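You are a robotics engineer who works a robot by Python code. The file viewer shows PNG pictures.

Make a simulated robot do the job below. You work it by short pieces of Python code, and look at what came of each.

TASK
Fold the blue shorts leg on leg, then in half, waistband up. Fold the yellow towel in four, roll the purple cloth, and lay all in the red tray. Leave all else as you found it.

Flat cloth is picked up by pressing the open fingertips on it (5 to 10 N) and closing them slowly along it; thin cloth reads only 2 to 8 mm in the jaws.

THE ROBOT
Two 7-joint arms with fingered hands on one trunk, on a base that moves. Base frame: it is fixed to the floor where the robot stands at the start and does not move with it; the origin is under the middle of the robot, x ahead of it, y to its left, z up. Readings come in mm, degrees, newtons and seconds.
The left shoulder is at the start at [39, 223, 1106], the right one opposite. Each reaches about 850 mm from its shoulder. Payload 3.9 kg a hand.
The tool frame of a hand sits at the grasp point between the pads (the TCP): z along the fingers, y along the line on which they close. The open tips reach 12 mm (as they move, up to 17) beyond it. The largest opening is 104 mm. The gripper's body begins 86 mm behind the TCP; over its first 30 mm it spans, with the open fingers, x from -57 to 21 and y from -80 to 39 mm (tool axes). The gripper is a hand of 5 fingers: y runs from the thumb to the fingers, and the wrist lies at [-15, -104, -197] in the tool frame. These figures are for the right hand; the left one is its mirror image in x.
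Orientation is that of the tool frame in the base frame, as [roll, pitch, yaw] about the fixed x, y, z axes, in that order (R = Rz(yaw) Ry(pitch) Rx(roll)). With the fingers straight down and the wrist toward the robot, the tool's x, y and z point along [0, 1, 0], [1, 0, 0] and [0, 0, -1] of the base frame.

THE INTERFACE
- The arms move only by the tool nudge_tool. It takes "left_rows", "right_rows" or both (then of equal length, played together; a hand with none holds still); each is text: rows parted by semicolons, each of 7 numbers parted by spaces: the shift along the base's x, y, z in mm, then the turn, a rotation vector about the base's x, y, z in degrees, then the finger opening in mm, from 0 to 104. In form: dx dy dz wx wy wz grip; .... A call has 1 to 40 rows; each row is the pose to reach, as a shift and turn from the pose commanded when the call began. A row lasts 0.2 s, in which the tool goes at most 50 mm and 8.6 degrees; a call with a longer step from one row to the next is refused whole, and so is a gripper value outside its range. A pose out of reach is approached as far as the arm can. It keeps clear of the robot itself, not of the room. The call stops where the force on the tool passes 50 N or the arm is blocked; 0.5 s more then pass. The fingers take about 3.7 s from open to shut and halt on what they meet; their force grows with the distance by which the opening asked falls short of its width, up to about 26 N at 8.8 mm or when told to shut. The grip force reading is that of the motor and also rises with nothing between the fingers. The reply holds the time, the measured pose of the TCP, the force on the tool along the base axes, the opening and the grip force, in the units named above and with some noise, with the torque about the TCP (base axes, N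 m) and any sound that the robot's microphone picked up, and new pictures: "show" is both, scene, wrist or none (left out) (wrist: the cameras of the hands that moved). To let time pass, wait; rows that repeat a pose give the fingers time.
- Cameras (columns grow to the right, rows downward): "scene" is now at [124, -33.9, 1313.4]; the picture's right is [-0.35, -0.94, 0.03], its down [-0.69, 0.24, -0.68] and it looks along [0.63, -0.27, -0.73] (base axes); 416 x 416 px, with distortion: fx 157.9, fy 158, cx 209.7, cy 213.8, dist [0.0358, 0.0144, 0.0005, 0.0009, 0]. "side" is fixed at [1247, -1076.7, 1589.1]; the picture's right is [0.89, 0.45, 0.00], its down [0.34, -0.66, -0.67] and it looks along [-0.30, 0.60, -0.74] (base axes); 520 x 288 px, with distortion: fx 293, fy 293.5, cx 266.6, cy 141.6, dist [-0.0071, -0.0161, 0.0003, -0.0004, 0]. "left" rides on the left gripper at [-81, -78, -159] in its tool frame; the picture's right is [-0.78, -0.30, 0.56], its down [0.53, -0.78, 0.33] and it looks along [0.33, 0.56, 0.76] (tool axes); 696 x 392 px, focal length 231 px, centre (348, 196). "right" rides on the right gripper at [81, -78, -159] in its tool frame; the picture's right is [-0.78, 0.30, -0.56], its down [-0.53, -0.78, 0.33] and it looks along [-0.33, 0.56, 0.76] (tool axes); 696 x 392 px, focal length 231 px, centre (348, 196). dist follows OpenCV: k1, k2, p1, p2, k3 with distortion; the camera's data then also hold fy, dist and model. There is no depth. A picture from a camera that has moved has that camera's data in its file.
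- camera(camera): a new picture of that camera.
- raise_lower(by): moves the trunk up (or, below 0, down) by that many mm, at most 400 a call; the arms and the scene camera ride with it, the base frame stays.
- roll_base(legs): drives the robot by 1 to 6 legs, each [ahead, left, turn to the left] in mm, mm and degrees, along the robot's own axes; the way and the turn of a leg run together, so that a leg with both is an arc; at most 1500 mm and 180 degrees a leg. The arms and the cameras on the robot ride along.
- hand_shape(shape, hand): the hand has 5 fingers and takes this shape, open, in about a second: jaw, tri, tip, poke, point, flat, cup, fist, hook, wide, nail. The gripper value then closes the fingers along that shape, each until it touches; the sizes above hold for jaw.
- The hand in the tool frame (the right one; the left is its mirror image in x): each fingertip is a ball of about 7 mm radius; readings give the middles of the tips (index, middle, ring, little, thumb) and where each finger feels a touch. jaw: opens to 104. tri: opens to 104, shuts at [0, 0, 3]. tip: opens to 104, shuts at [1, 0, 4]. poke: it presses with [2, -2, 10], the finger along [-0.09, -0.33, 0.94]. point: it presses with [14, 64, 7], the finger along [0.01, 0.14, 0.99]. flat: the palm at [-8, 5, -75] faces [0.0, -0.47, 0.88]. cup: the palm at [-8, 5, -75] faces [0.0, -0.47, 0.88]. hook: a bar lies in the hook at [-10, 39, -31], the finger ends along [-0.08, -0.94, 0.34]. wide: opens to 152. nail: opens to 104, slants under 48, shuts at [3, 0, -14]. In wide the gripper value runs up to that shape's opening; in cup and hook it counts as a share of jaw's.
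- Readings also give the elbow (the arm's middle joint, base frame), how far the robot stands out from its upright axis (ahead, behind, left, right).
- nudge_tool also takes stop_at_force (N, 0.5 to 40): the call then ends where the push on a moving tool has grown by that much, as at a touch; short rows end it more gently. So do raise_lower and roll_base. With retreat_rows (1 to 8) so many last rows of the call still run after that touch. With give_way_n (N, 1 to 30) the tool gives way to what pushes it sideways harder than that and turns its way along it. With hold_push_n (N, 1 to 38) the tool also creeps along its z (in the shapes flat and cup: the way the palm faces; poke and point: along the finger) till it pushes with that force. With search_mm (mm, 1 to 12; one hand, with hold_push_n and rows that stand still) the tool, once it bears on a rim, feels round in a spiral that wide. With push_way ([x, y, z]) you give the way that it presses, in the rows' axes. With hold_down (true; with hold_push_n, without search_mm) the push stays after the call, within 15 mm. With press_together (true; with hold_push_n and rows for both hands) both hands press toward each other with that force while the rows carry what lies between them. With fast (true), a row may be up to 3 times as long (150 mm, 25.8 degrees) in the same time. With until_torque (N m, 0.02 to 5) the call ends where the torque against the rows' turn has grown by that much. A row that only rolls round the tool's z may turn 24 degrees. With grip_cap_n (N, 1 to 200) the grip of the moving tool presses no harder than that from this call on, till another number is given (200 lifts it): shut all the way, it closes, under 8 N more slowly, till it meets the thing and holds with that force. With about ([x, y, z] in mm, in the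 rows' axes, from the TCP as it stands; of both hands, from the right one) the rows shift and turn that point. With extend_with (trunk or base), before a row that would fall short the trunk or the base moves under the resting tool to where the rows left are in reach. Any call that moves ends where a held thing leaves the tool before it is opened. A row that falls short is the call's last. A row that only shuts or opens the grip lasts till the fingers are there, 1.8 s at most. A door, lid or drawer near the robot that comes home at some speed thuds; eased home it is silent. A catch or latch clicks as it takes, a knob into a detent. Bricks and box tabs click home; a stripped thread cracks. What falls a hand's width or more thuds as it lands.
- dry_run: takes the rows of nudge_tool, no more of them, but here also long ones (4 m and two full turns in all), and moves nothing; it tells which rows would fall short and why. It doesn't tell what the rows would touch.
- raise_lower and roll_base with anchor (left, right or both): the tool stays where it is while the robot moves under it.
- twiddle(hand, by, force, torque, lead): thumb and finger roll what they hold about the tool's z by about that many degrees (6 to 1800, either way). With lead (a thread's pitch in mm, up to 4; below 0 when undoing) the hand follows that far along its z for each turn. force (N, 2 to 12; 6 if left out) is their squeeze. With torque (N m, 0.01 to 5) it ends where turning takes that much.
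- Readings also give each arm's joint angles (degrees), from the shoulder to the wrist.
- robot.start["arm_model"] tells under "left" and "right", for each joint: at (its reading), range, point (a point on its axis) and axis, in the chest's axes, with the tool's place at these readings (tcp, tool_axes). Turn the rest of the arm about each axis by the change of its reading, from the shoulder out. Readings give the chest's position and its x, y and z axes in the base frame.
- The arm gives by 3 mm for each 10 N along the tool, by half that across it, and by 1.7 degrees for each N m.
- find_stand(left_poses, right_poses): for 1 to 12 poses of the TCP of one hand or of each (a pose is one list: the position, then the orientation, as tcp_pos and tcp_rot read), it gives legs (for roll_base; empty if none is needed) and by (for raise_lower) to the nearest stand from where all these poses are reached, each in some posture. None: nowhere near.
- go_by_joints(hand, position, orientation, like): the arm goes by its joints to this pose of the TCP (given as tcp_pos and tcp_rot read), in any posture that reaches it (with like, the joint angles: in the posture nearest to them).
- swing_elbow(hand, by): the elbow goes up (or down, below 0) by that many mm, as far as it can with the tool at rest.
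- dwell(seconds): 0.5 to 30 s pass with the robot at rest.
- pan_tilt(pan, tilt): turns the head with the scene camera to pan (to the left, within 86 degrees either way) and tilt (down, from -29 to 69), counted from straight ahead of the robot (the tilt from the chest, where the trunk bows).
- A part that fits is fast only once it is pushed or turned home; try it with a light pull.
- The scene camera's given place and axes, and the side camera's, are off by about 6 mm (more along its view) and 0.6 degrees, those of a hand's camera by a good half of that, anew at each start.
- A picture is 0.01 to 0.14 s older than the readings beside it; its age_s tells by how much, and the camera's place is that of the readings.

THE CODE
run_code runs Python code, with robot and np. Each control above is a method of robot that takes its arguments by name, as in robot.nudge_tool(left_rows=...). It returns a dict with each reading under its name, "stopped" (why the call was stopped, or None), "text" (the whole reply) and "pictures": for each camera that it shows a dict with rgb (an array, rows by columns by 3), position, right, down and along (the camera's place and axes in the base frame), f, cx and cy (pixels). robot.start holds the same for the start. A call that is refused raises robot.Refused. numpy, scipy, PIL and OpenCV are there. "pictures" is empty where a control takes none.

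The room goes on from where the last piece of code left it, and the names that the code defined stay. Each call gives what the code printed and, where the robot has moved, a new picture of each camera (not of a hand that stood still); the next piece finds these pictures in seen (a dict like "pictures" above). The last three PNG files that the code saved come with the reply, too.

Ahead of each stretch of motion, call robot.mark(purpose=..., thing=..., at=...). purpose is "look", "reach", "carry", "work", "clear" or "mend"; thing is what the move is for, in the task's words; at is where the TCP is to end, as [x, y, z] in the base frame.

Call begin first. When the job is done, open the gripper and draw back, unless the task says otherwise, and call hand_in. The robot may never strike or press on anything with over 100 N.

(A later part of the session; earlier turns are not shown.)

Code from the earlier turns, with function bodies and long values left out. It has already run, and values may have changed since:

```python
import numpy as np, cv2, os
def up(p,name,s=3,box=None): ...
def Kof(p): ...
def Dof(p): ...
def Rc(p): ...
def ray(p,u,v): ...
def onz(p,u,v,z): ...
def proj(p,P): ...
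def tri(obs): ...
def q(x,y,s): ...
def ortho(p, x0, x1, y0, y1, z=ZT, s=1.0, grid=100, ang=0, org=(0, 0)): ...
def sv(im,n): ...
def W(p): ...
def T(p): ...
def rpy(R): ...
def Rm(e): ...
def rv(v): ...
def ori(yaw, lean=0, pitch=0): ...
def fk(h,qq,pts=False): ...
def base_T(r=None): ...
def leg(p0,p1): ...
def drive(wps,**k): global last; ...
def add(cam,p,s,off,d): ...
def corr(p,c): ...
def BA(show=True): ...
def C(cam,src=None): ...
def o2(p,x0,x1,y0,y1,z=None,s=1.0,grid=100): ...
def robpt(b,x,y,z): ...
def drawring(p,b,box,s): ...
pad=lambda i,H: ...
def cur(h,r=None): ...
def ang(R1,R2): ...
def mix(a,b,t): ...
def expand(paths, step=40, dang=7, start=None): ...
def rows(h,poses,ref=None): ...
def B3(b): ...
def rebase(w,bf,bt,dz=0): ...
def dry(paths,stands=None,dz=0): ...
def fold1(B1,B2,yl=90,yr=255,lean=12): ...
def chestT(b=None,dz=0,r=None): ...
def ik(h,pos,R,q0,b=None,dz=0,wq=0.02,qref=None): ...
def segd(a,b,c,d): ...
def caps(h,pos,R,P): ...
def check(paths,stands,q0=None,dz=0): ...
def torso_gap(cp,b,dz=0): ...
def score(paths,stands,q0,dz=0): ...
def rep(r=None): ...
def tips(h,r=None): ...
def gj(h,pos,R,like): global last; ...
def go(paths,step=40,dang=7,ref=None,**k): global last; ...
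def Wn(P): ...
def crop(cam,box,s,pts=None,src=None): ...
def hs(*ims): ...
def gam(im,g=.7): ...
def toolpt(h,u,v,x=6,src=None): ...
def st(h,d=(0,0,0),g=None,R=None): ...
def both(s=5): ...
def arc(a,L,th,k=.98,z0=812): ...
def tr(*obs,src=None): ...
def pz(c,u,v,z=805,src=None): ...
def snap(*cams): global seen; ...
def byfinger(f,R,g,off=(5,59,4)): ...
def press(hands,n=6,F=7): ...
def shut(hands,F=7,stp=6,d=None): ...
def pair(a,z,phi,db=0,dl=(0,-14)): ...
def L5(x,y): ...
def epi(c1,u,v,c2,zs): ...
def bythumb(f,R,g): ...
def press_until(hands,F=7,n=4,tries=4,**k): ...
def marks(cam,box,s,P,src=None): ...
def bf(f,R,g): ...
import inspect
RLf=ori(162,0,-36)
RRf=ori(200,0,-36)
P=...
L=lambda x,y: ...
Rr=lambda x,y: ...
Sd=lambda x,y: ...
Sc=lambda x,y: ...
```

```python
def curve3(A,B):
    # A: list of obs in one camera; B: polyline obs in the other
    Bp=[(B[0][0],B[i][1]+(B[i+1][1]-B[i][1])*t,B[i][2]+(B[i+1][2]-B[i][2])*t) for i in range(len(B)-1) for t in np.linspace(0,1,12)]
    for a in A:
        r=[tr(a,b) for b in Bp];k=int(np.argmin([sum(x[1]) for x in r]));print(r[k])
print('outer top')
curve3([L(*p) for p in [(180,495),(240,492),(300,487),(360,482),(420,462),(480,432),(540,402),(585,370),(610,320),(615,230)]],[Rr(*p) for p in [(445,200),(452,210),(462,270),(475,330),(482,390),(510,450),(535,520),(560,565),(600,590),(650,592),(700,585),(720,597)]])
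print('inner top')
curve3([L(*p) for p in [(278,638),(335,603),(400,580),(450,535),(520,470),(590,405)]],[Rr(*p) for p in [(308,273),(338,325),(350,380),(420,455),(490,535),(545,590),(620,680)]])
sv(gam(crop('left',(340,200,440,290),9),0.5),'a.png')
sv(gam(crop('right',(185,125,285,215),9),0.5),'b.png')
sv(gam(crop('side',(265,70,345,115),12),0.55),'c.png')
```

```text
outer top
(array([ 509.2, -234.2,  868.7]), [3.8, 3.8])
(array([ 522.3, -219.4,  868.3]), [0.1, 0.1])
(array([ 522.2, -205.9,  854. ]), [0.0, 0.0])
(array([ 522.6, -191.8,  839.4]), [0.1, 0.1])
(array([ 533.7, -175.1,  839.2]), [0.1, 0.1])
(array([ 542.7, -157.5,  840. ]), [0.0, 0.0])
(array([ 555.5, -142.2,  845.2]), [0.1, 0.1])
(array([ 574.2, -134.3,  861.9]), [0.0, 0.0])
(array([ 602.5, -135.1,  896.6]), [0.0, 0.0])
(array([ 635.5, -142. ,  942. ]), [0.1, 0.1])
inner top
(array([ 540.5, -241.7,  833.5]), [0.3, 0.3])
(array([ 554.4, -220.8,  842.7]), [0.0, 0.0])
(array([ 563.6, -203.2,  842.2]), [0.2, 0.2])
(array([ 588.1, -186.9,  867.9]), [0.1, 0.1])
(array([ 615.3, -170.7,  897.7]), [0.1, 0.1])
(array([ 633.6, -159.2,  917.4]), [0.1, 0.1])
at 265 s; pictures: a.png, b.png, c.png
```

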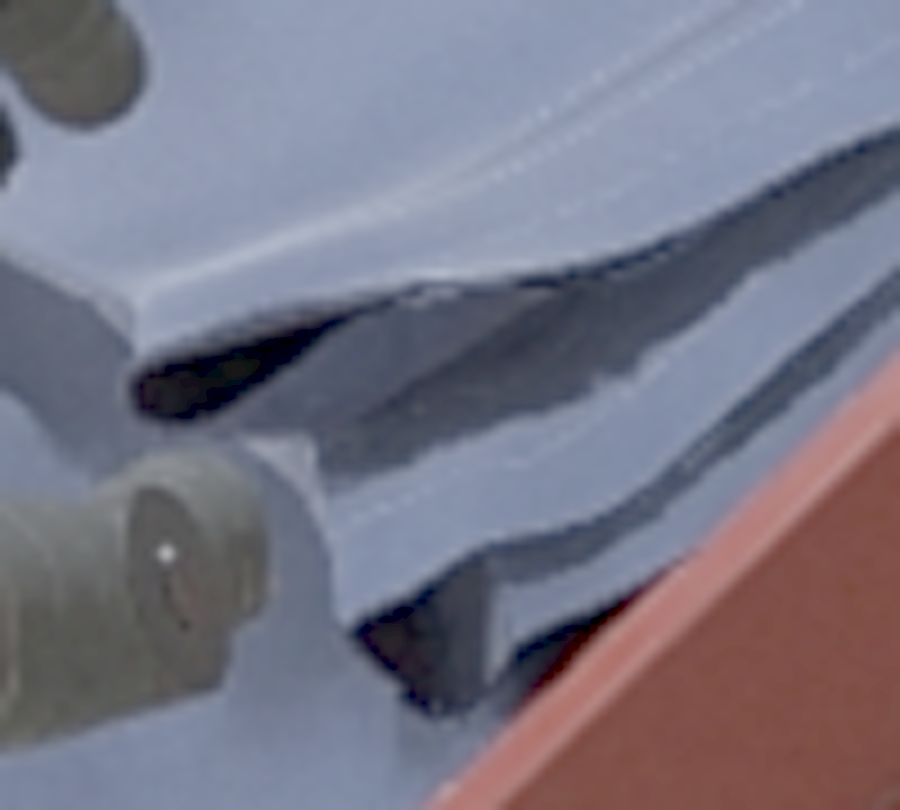

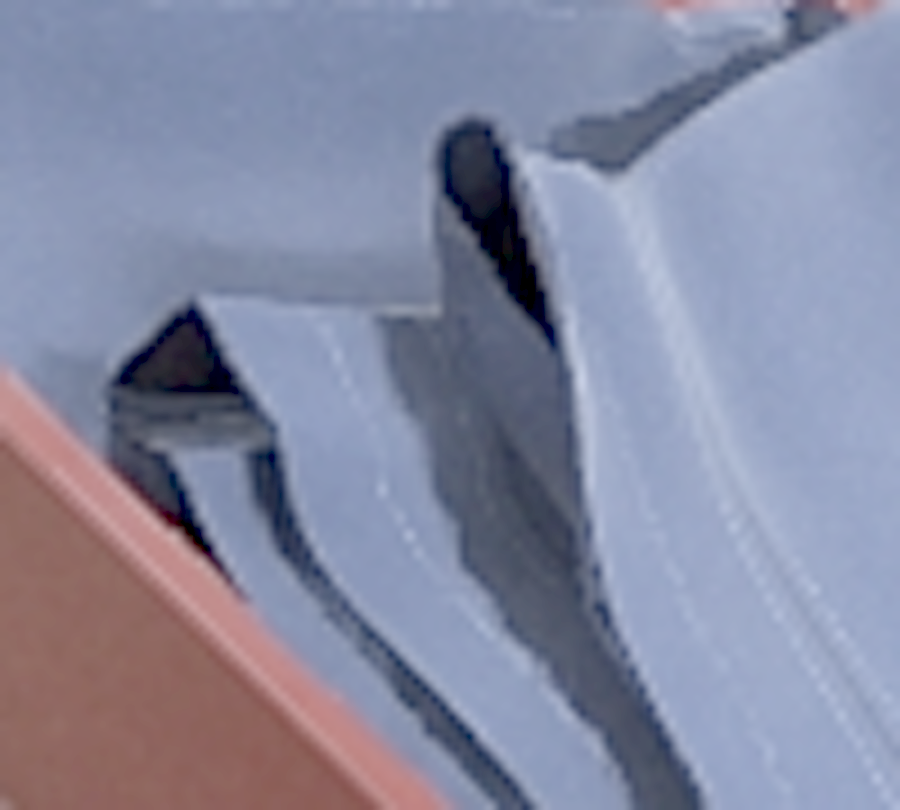

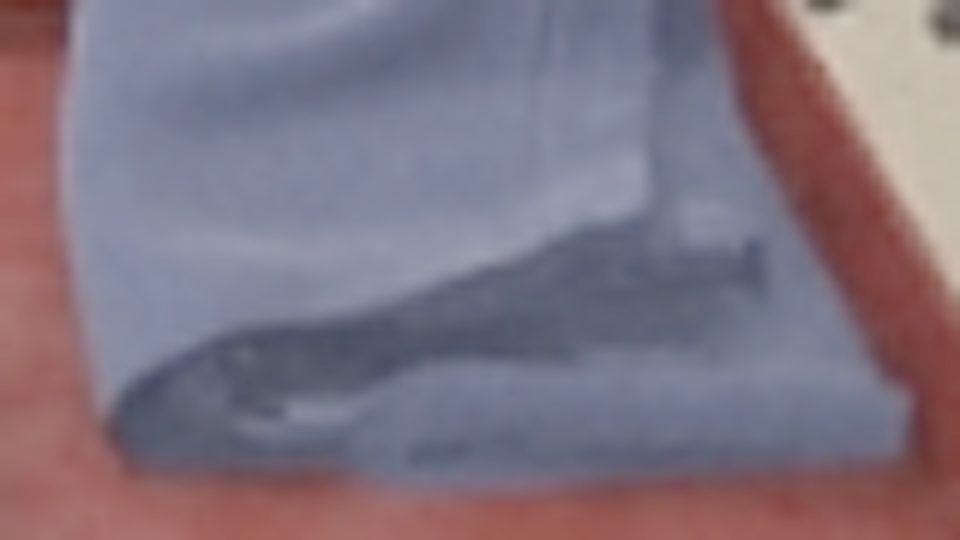

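```python
Rg=ori(162,0,-30)
def bth(t,R,g): return (np.array(t,float)+R[:,1]*(g/2+8)-R[:,2]*2,R,g)
P={'left':[bth((556,-238,872),ori(161,0,-28),46),bth((522,-230,845),Rg,56),bth((497,-222,840),Rg,56)]}
print([p[0].round() for p in P['left']],dry(P))
robot.mark(purpose='reach',thing='blue shorts',at=W(P['left'][-1][0]).tolist())
go(P,step=[25,15,9]);rep()
snap('side','left','right')
sv(gam(crop('left',(240,120,500,340),4),0.55),'a.png')
sv(gam(crop('right',(130,60,380,290),4),0.55),'b.png')
sv(gam(crop('side',(265,50,365,115),10),0.55),'c.png')
```

```text
[array([ 531., -229.,  888.]), array([ 493., -221.,  865.]), array([ 468., -213.,  860.])] every row is in reach
t 267.5 stopped: None base [ 965.2 -178.1 -180.1] chest z 1213.5
left [ 467.9 -212.5  859.7] y [-0.82  0.27  0.5 ] z [-0.48  0.16 -0.87] F [ 0.5 -0.8  0.4] w 54.8 gf 0.1 q [58, 35, -96, 108, -16, -58, 92]
right [584.5 -68.1 924.5] y [-0.84 -0.34  0.42] z [-0.39 -0.16 -0.91] F [ 0.6  0.3 -0.2] w 32.6 gf 0.0 q [45, 56, -80, 140, -6, -63, 74]
  * left joints allow a turn about the tool's z of : [330.0, -120.0]
at 268 s; pictures: scene, left, side, a.png, b.png, c.png
```

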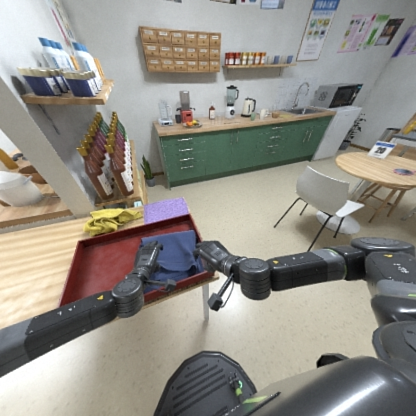

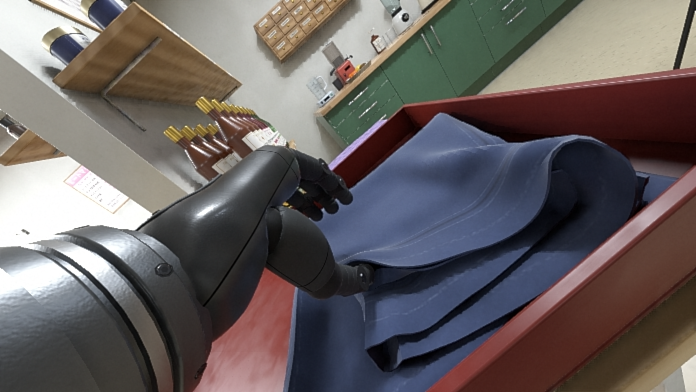

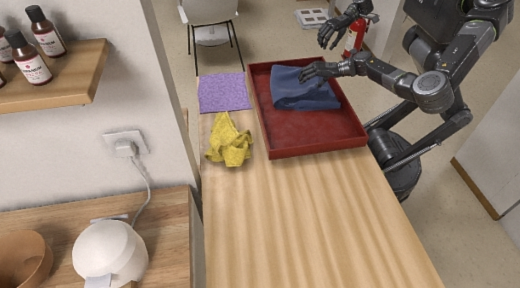

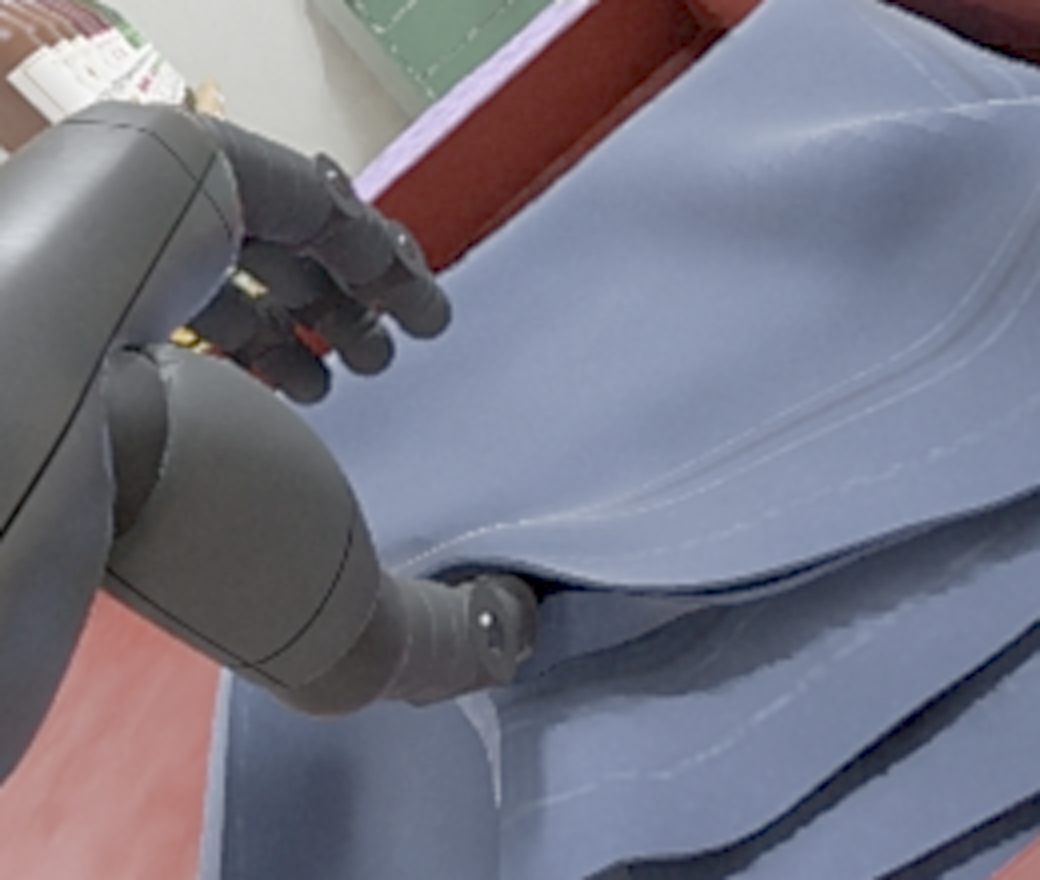

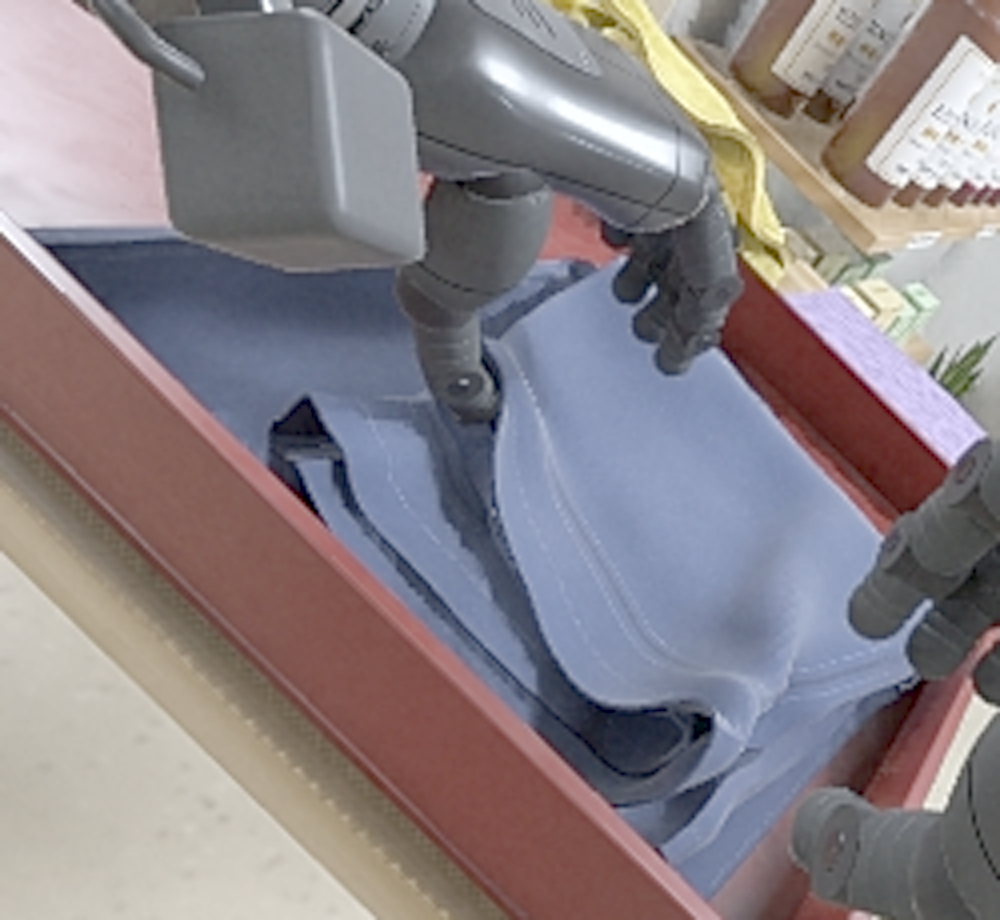

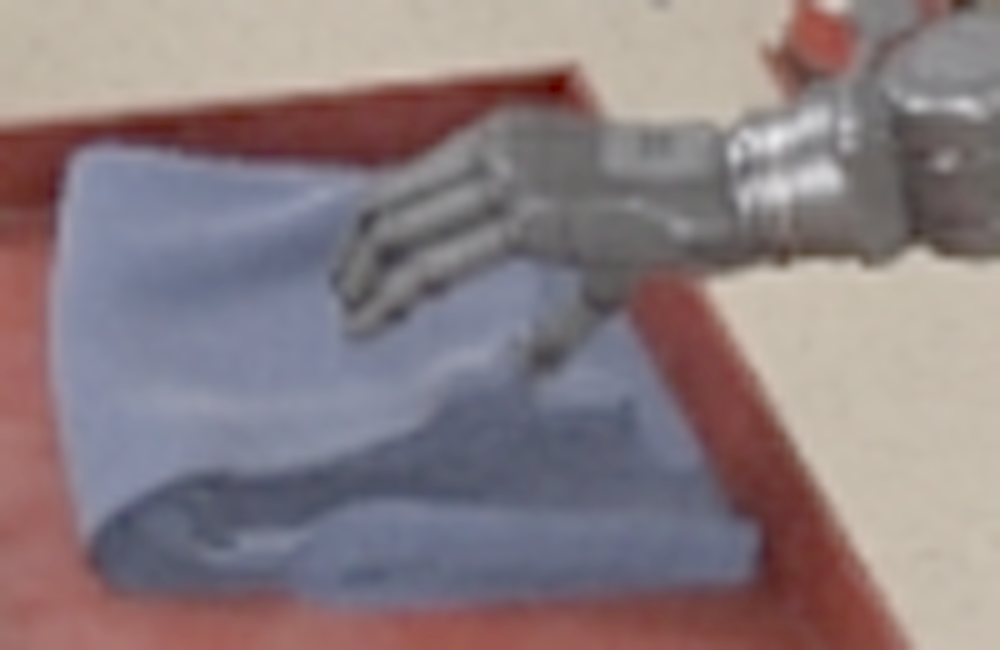

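```python
t0=np.array([495,-221.5,838.])
P={'left':[bth(t0,Rg,g) for g in (48,40,32,24,16,8)]+[bth(t0,Rg,0)]*4}
robot.mark(purpose='work',thing='blue shorts',at=W([548,-228,866]).tolist())
go(P,step=20);rep()
snap('side','left','right')
sv(gam(crop('left',(240,120,500,340),4),0.55),'a.png')
sv(gam(crop('right',(130,60,380,290),4),0.55),'b.png')
sv(gam(crop('side',(265,50,365,115),10),0.55),'c.png')
```

```text
t 270.0 stopped: None base [ 965.2 -178.1 -180.1] chest z 1214.8
left [ 489.2 -219.7  843.5] y [-0.82  0.27  0.5 ] z [-0.48  0.15 -0.87] F [-0.1 -0.6  0.5] w 0.0 gf 26.0 q [55, 36, -98, 110, -20, -60, 94]
right [584.7 -68.2 924.6] y [-0.84 -0.34  0.42] z [-0.39 -0.16 -0.91] F [ 0.3  0.3 -0.1] w 32.6 gf 0.1 q [45, 56, -80, 139, -7, -63, 75]
  * left_mean force : [0.38, -0.45, 0.5]
  * right_mean force : [0.16, 0.39, -0.11]
  * left joints allow a turn about the tool's z of : [320.0, -120.0]
at 270 s; pictures: scene, left, side, a.png, b.png, c.png
```

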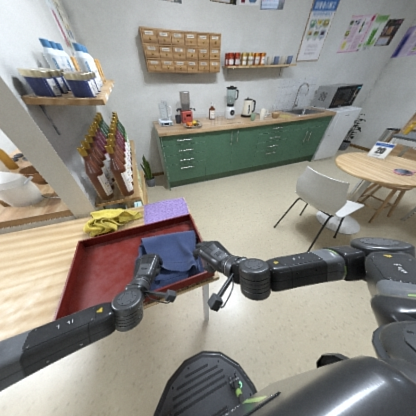

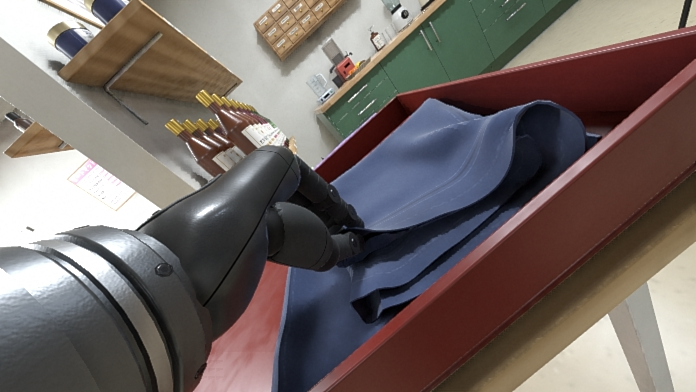

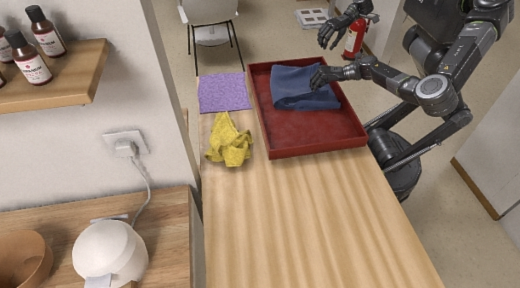

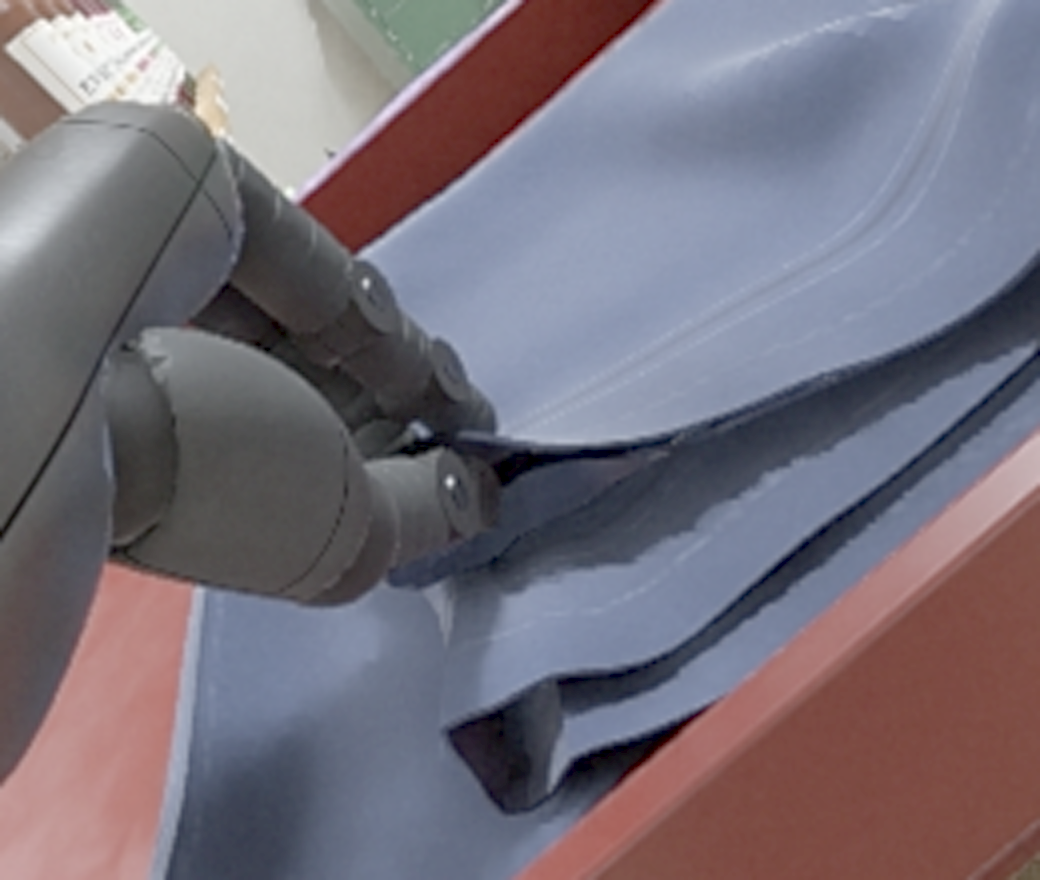

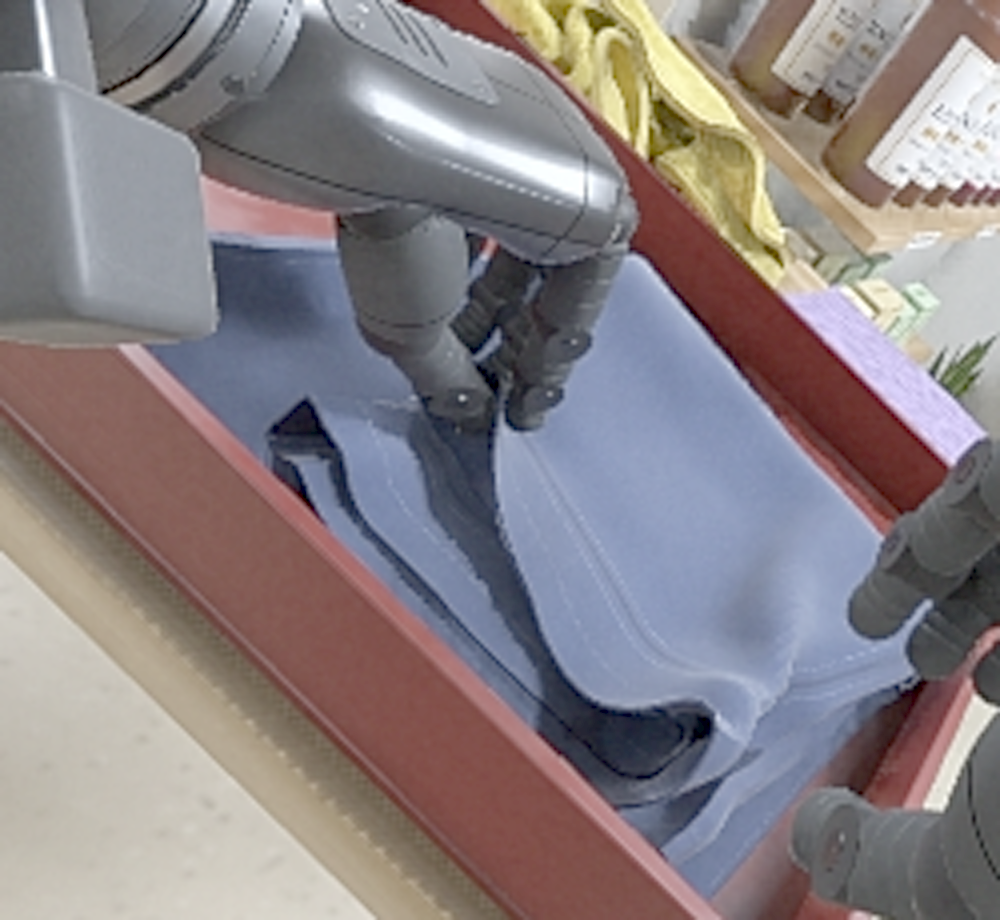

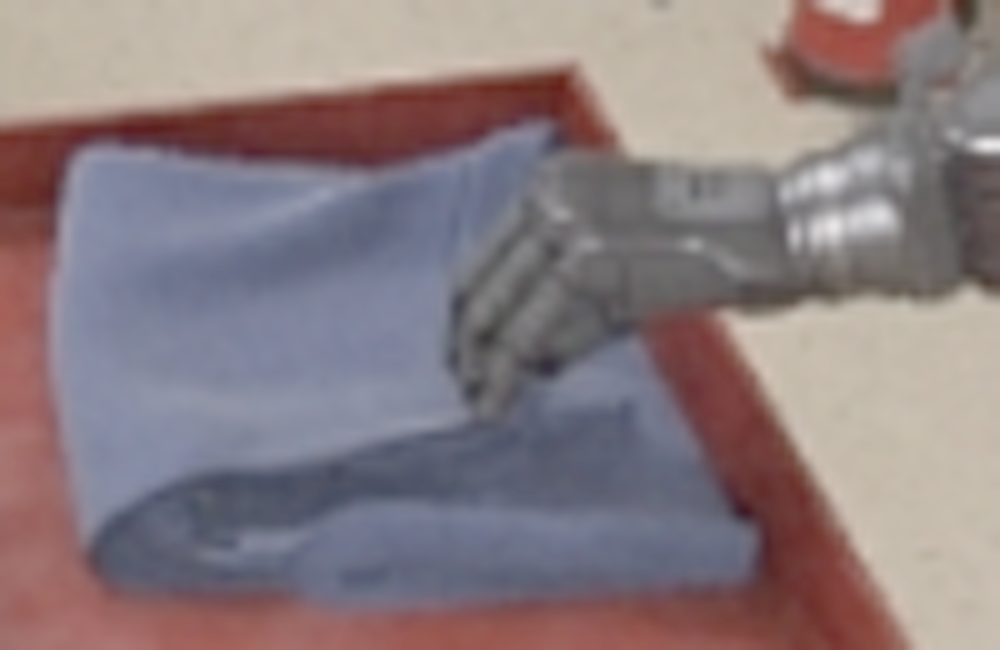

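```python
P={'left':[((510,-224,853),Rg,0),((540,-230,860),Rg,0)]}
print(dry(P))
go(P,step=9);rep()
snap('side','left','right')
sv(gam(crop('left',(240,100,560,380),3),0.55),'a.png')
sv(gam(crop('right',(130,60,380,290),4),0.55),'b.png')
sv(gam(crop('side',(265,50,365,115),10),0.55),'c.png')
```

```text
every row is in reach
t 272.5 stopped: None base [ 965.2 -178.1 -180.1] chest z 1214.3
left [ 539.9 -230.5  860.2] y [-0.82  0.27  0.5 ] z [-0.48  0.15 -0.87] F [-0.5 -0.7 -0.2] w 0.0 gf 25.9 q [53, 40, -99, 121, -22, -67, 93]
right [584.7 -68.2 924.6] y [-0.84 -0.34  0.42] z [-0.39 -0.16 -0.91] F [0.3 0.3 0. ] w 32.6 gf 0.1 q [45, 56, -80, 139, -7, -63, 74]
  * left joints allow a turn about the tool's z of : [320.0, -100.0]
at 273 s; pictures: scene, left, side, a.png, b.png, c.png
```

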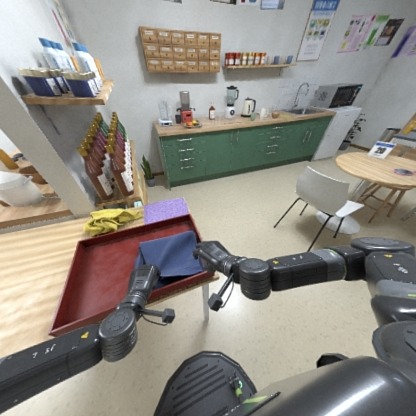

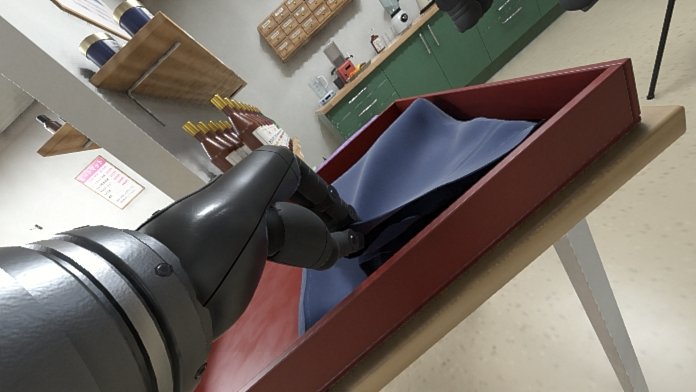

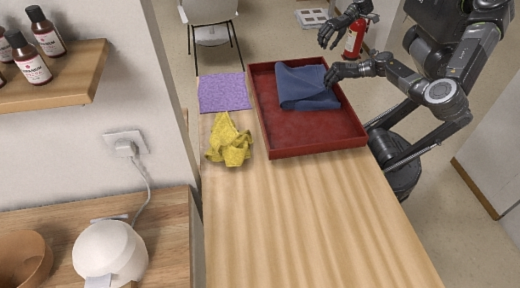

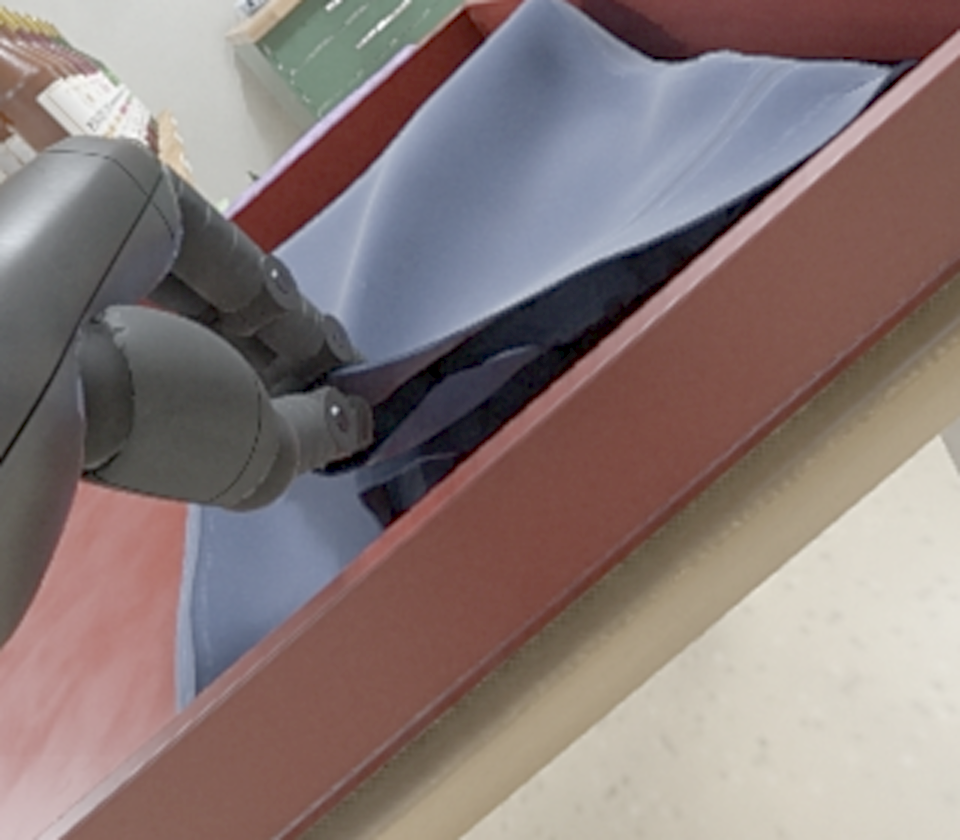

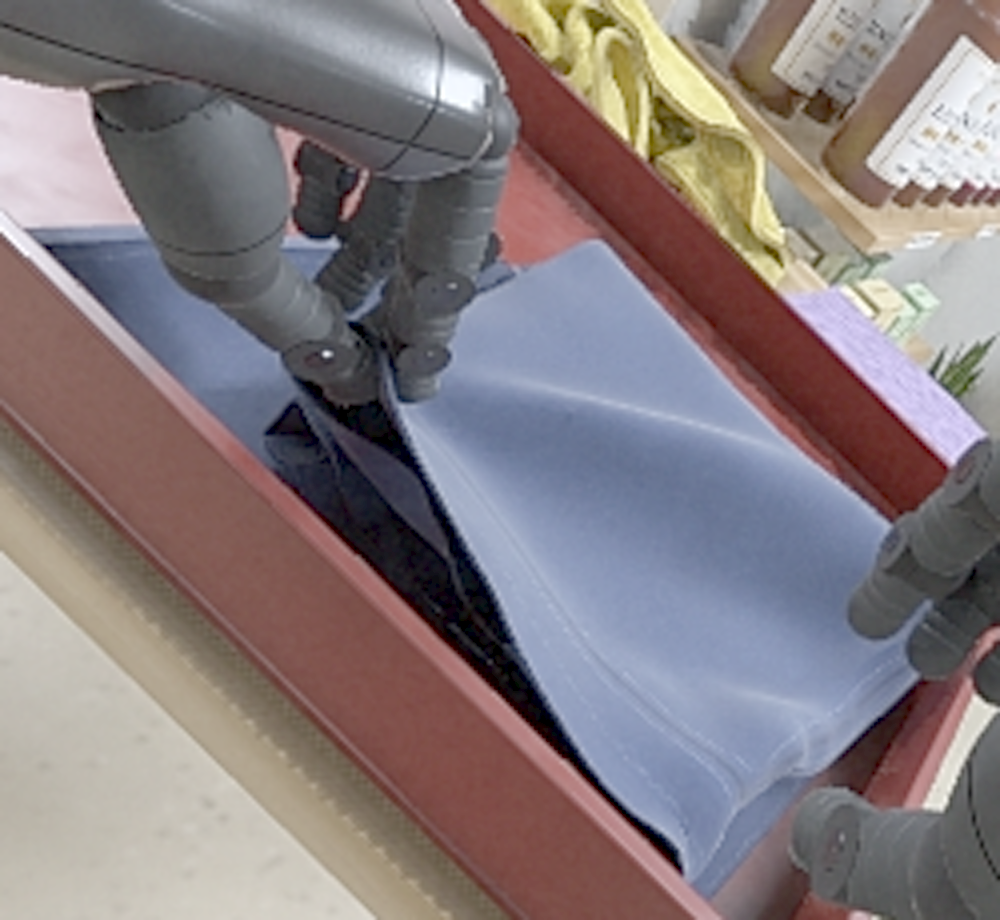

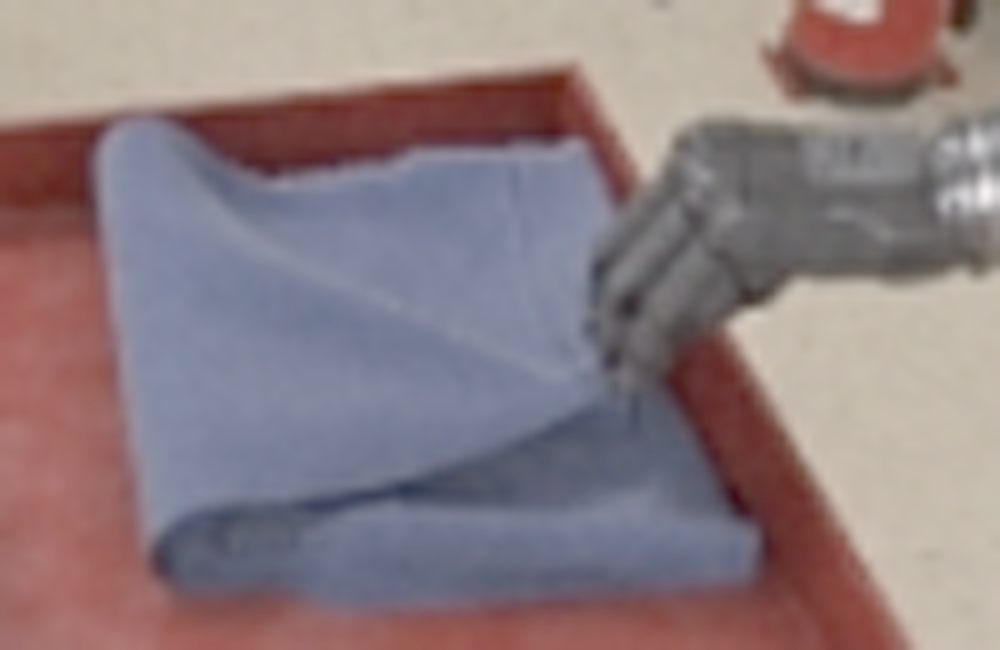

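```python
robot.mark(purpose='clear',thing='blue shorts',at=W([540,-330,1010]).tolist())
go({'left':[((540,-231,858),Rg,20)]})
P={'left':[((555,-235,875),Rg,24),((570,-242,905),ori(162,0,-27),30),((560,-290,975),ori(165,0,-18),50),((535,-340,1010),ori(168,0,-10),60)],
   'right':[st('right'),((580,-62,935),ori(202,0,-23),36),((555,-40,985),ori(198,0,-16),50),((530,-20,1010),ori(195,0,-10),60)]}
print(dry(P))
go(P,step=[12,18,35,35]);rep()
snap('scene','side','left','right')
sv(hs(gam(o2(C('side'),230,620,-400,0,z=825,s=1.5),0.6),gam(o2(C('scene'),230,620,-400,0,z=825,s=1.5),0.6)),'a.png')
sv(hs(gam(o2(C('left'),230,620,-400,0,z=830,s=1.5),0.6),gam(o2(C('right'),230,620,-400,0,z=830,s=1.5),0.6)),'b.png')
sv(gam(crop('side',(265,50,365,115),10),0.55),'c.png')
```

```text
every row is in reach
t 276.1 stopped: None base [ 965.2 -178.1 -180.1] chest z 1214.4
left [ 534.8 -340.  1010.2] y [-0.96  0.2   0.17] z [-0.17  0.04 -0.99] F [ 0.1 -0.6  0.3] w 57.4 gf 0.2 q [80, 59, -84, 134, 40, -72, 70]
right [ 529.8  -20.3 1009.8] y [-0.95 -0.25  0.18] z [-0.17 -0.05 -0.98] F [ 0.4 -0.   0.1] w 58.8 gf 0.1 q [69, 57, -71, 133, 40, -73, 62]
  * left joints allow a turn about the tool's z of : [230.0, -100.0]
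  * right joints allow a turn about the tool's z of : [100.0, -230.0]
at 276 s; pictures: scene, right, left, side, a.png, b.png, c.png
```

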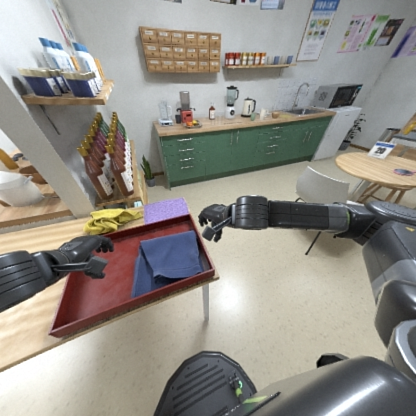

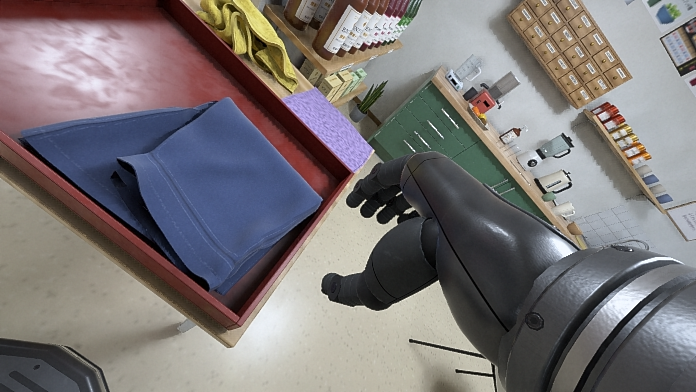

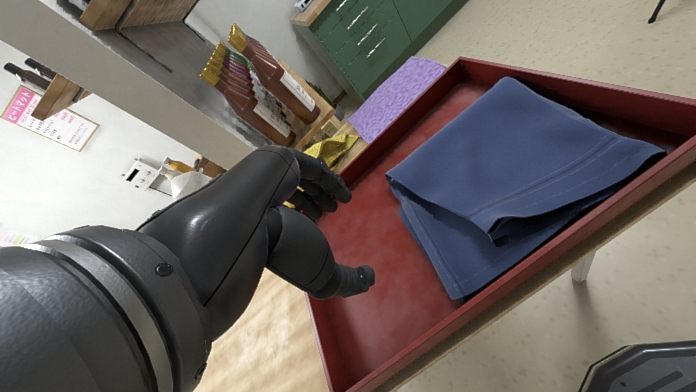

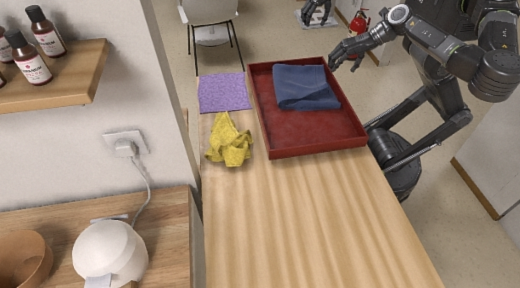

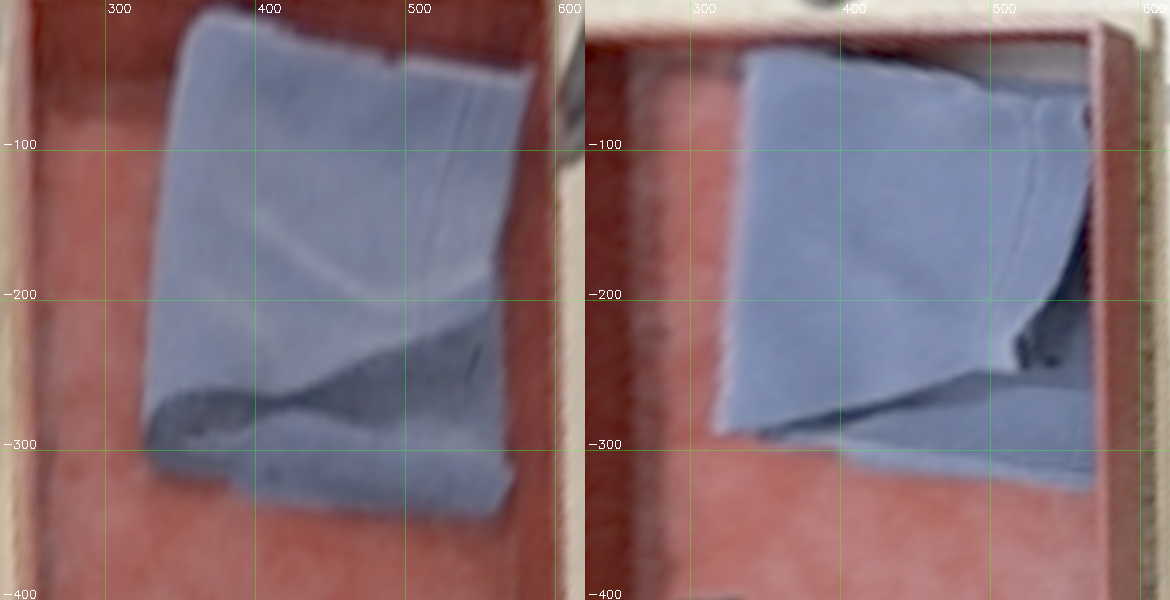

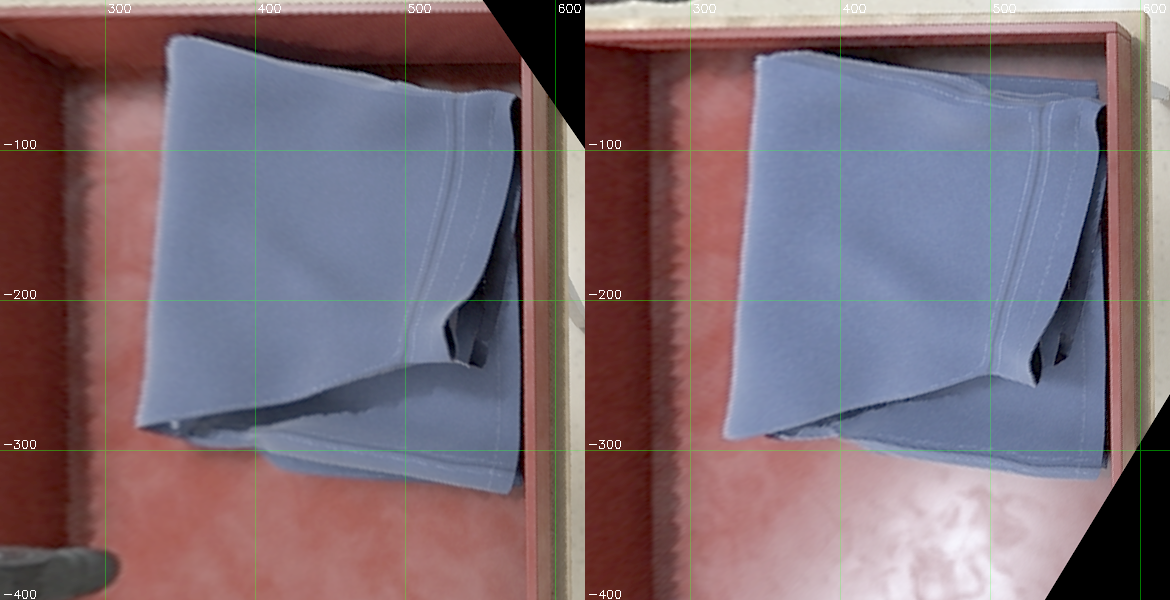

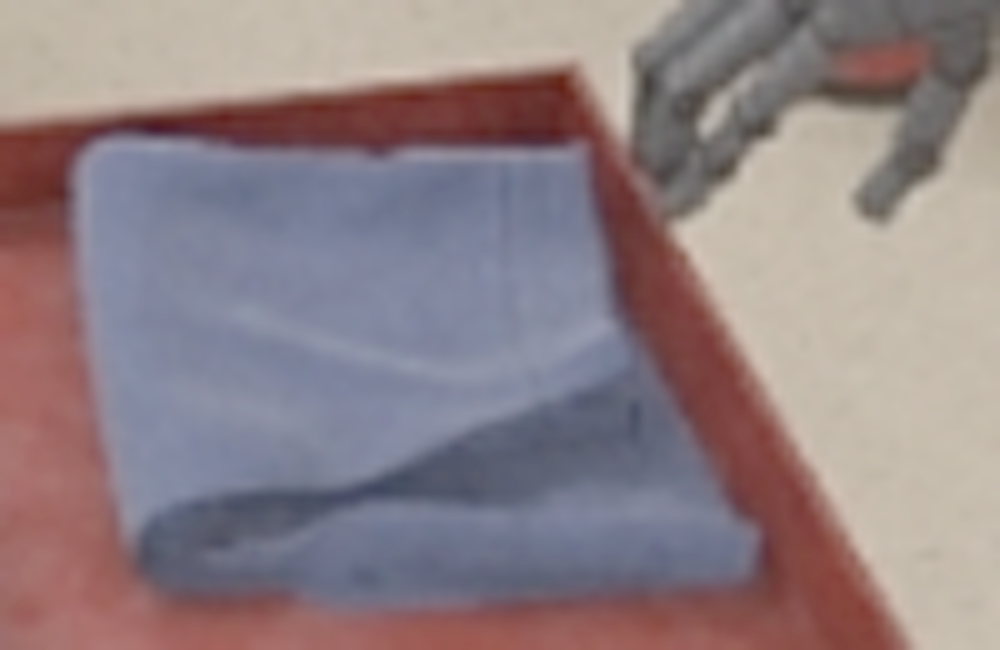

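```python
sv(hs(gam(crop('left',(440,170,560,300),6),0.55),gam(crop('right',(80,110,200,240),6),0.55)),'a.png')
ims=[]
for i in range(6):
    snap('side');ims.append(seen['side']['rgb'].astype(float))
av=np.mean(ims,0).astype(np.uint8)
sv(hs(cv2.resize(av[105:175,198:260],None,fx=12,fy=12,interpolation=cv2.INTER_LANCZOS4),crop('right',(190,0,310,100),7)),'b.png')
sv(crop('scene',(78,198,150,242),12),'c.png')
```

```text
at 276 s; pictures: a.png, b.png, c.png
```

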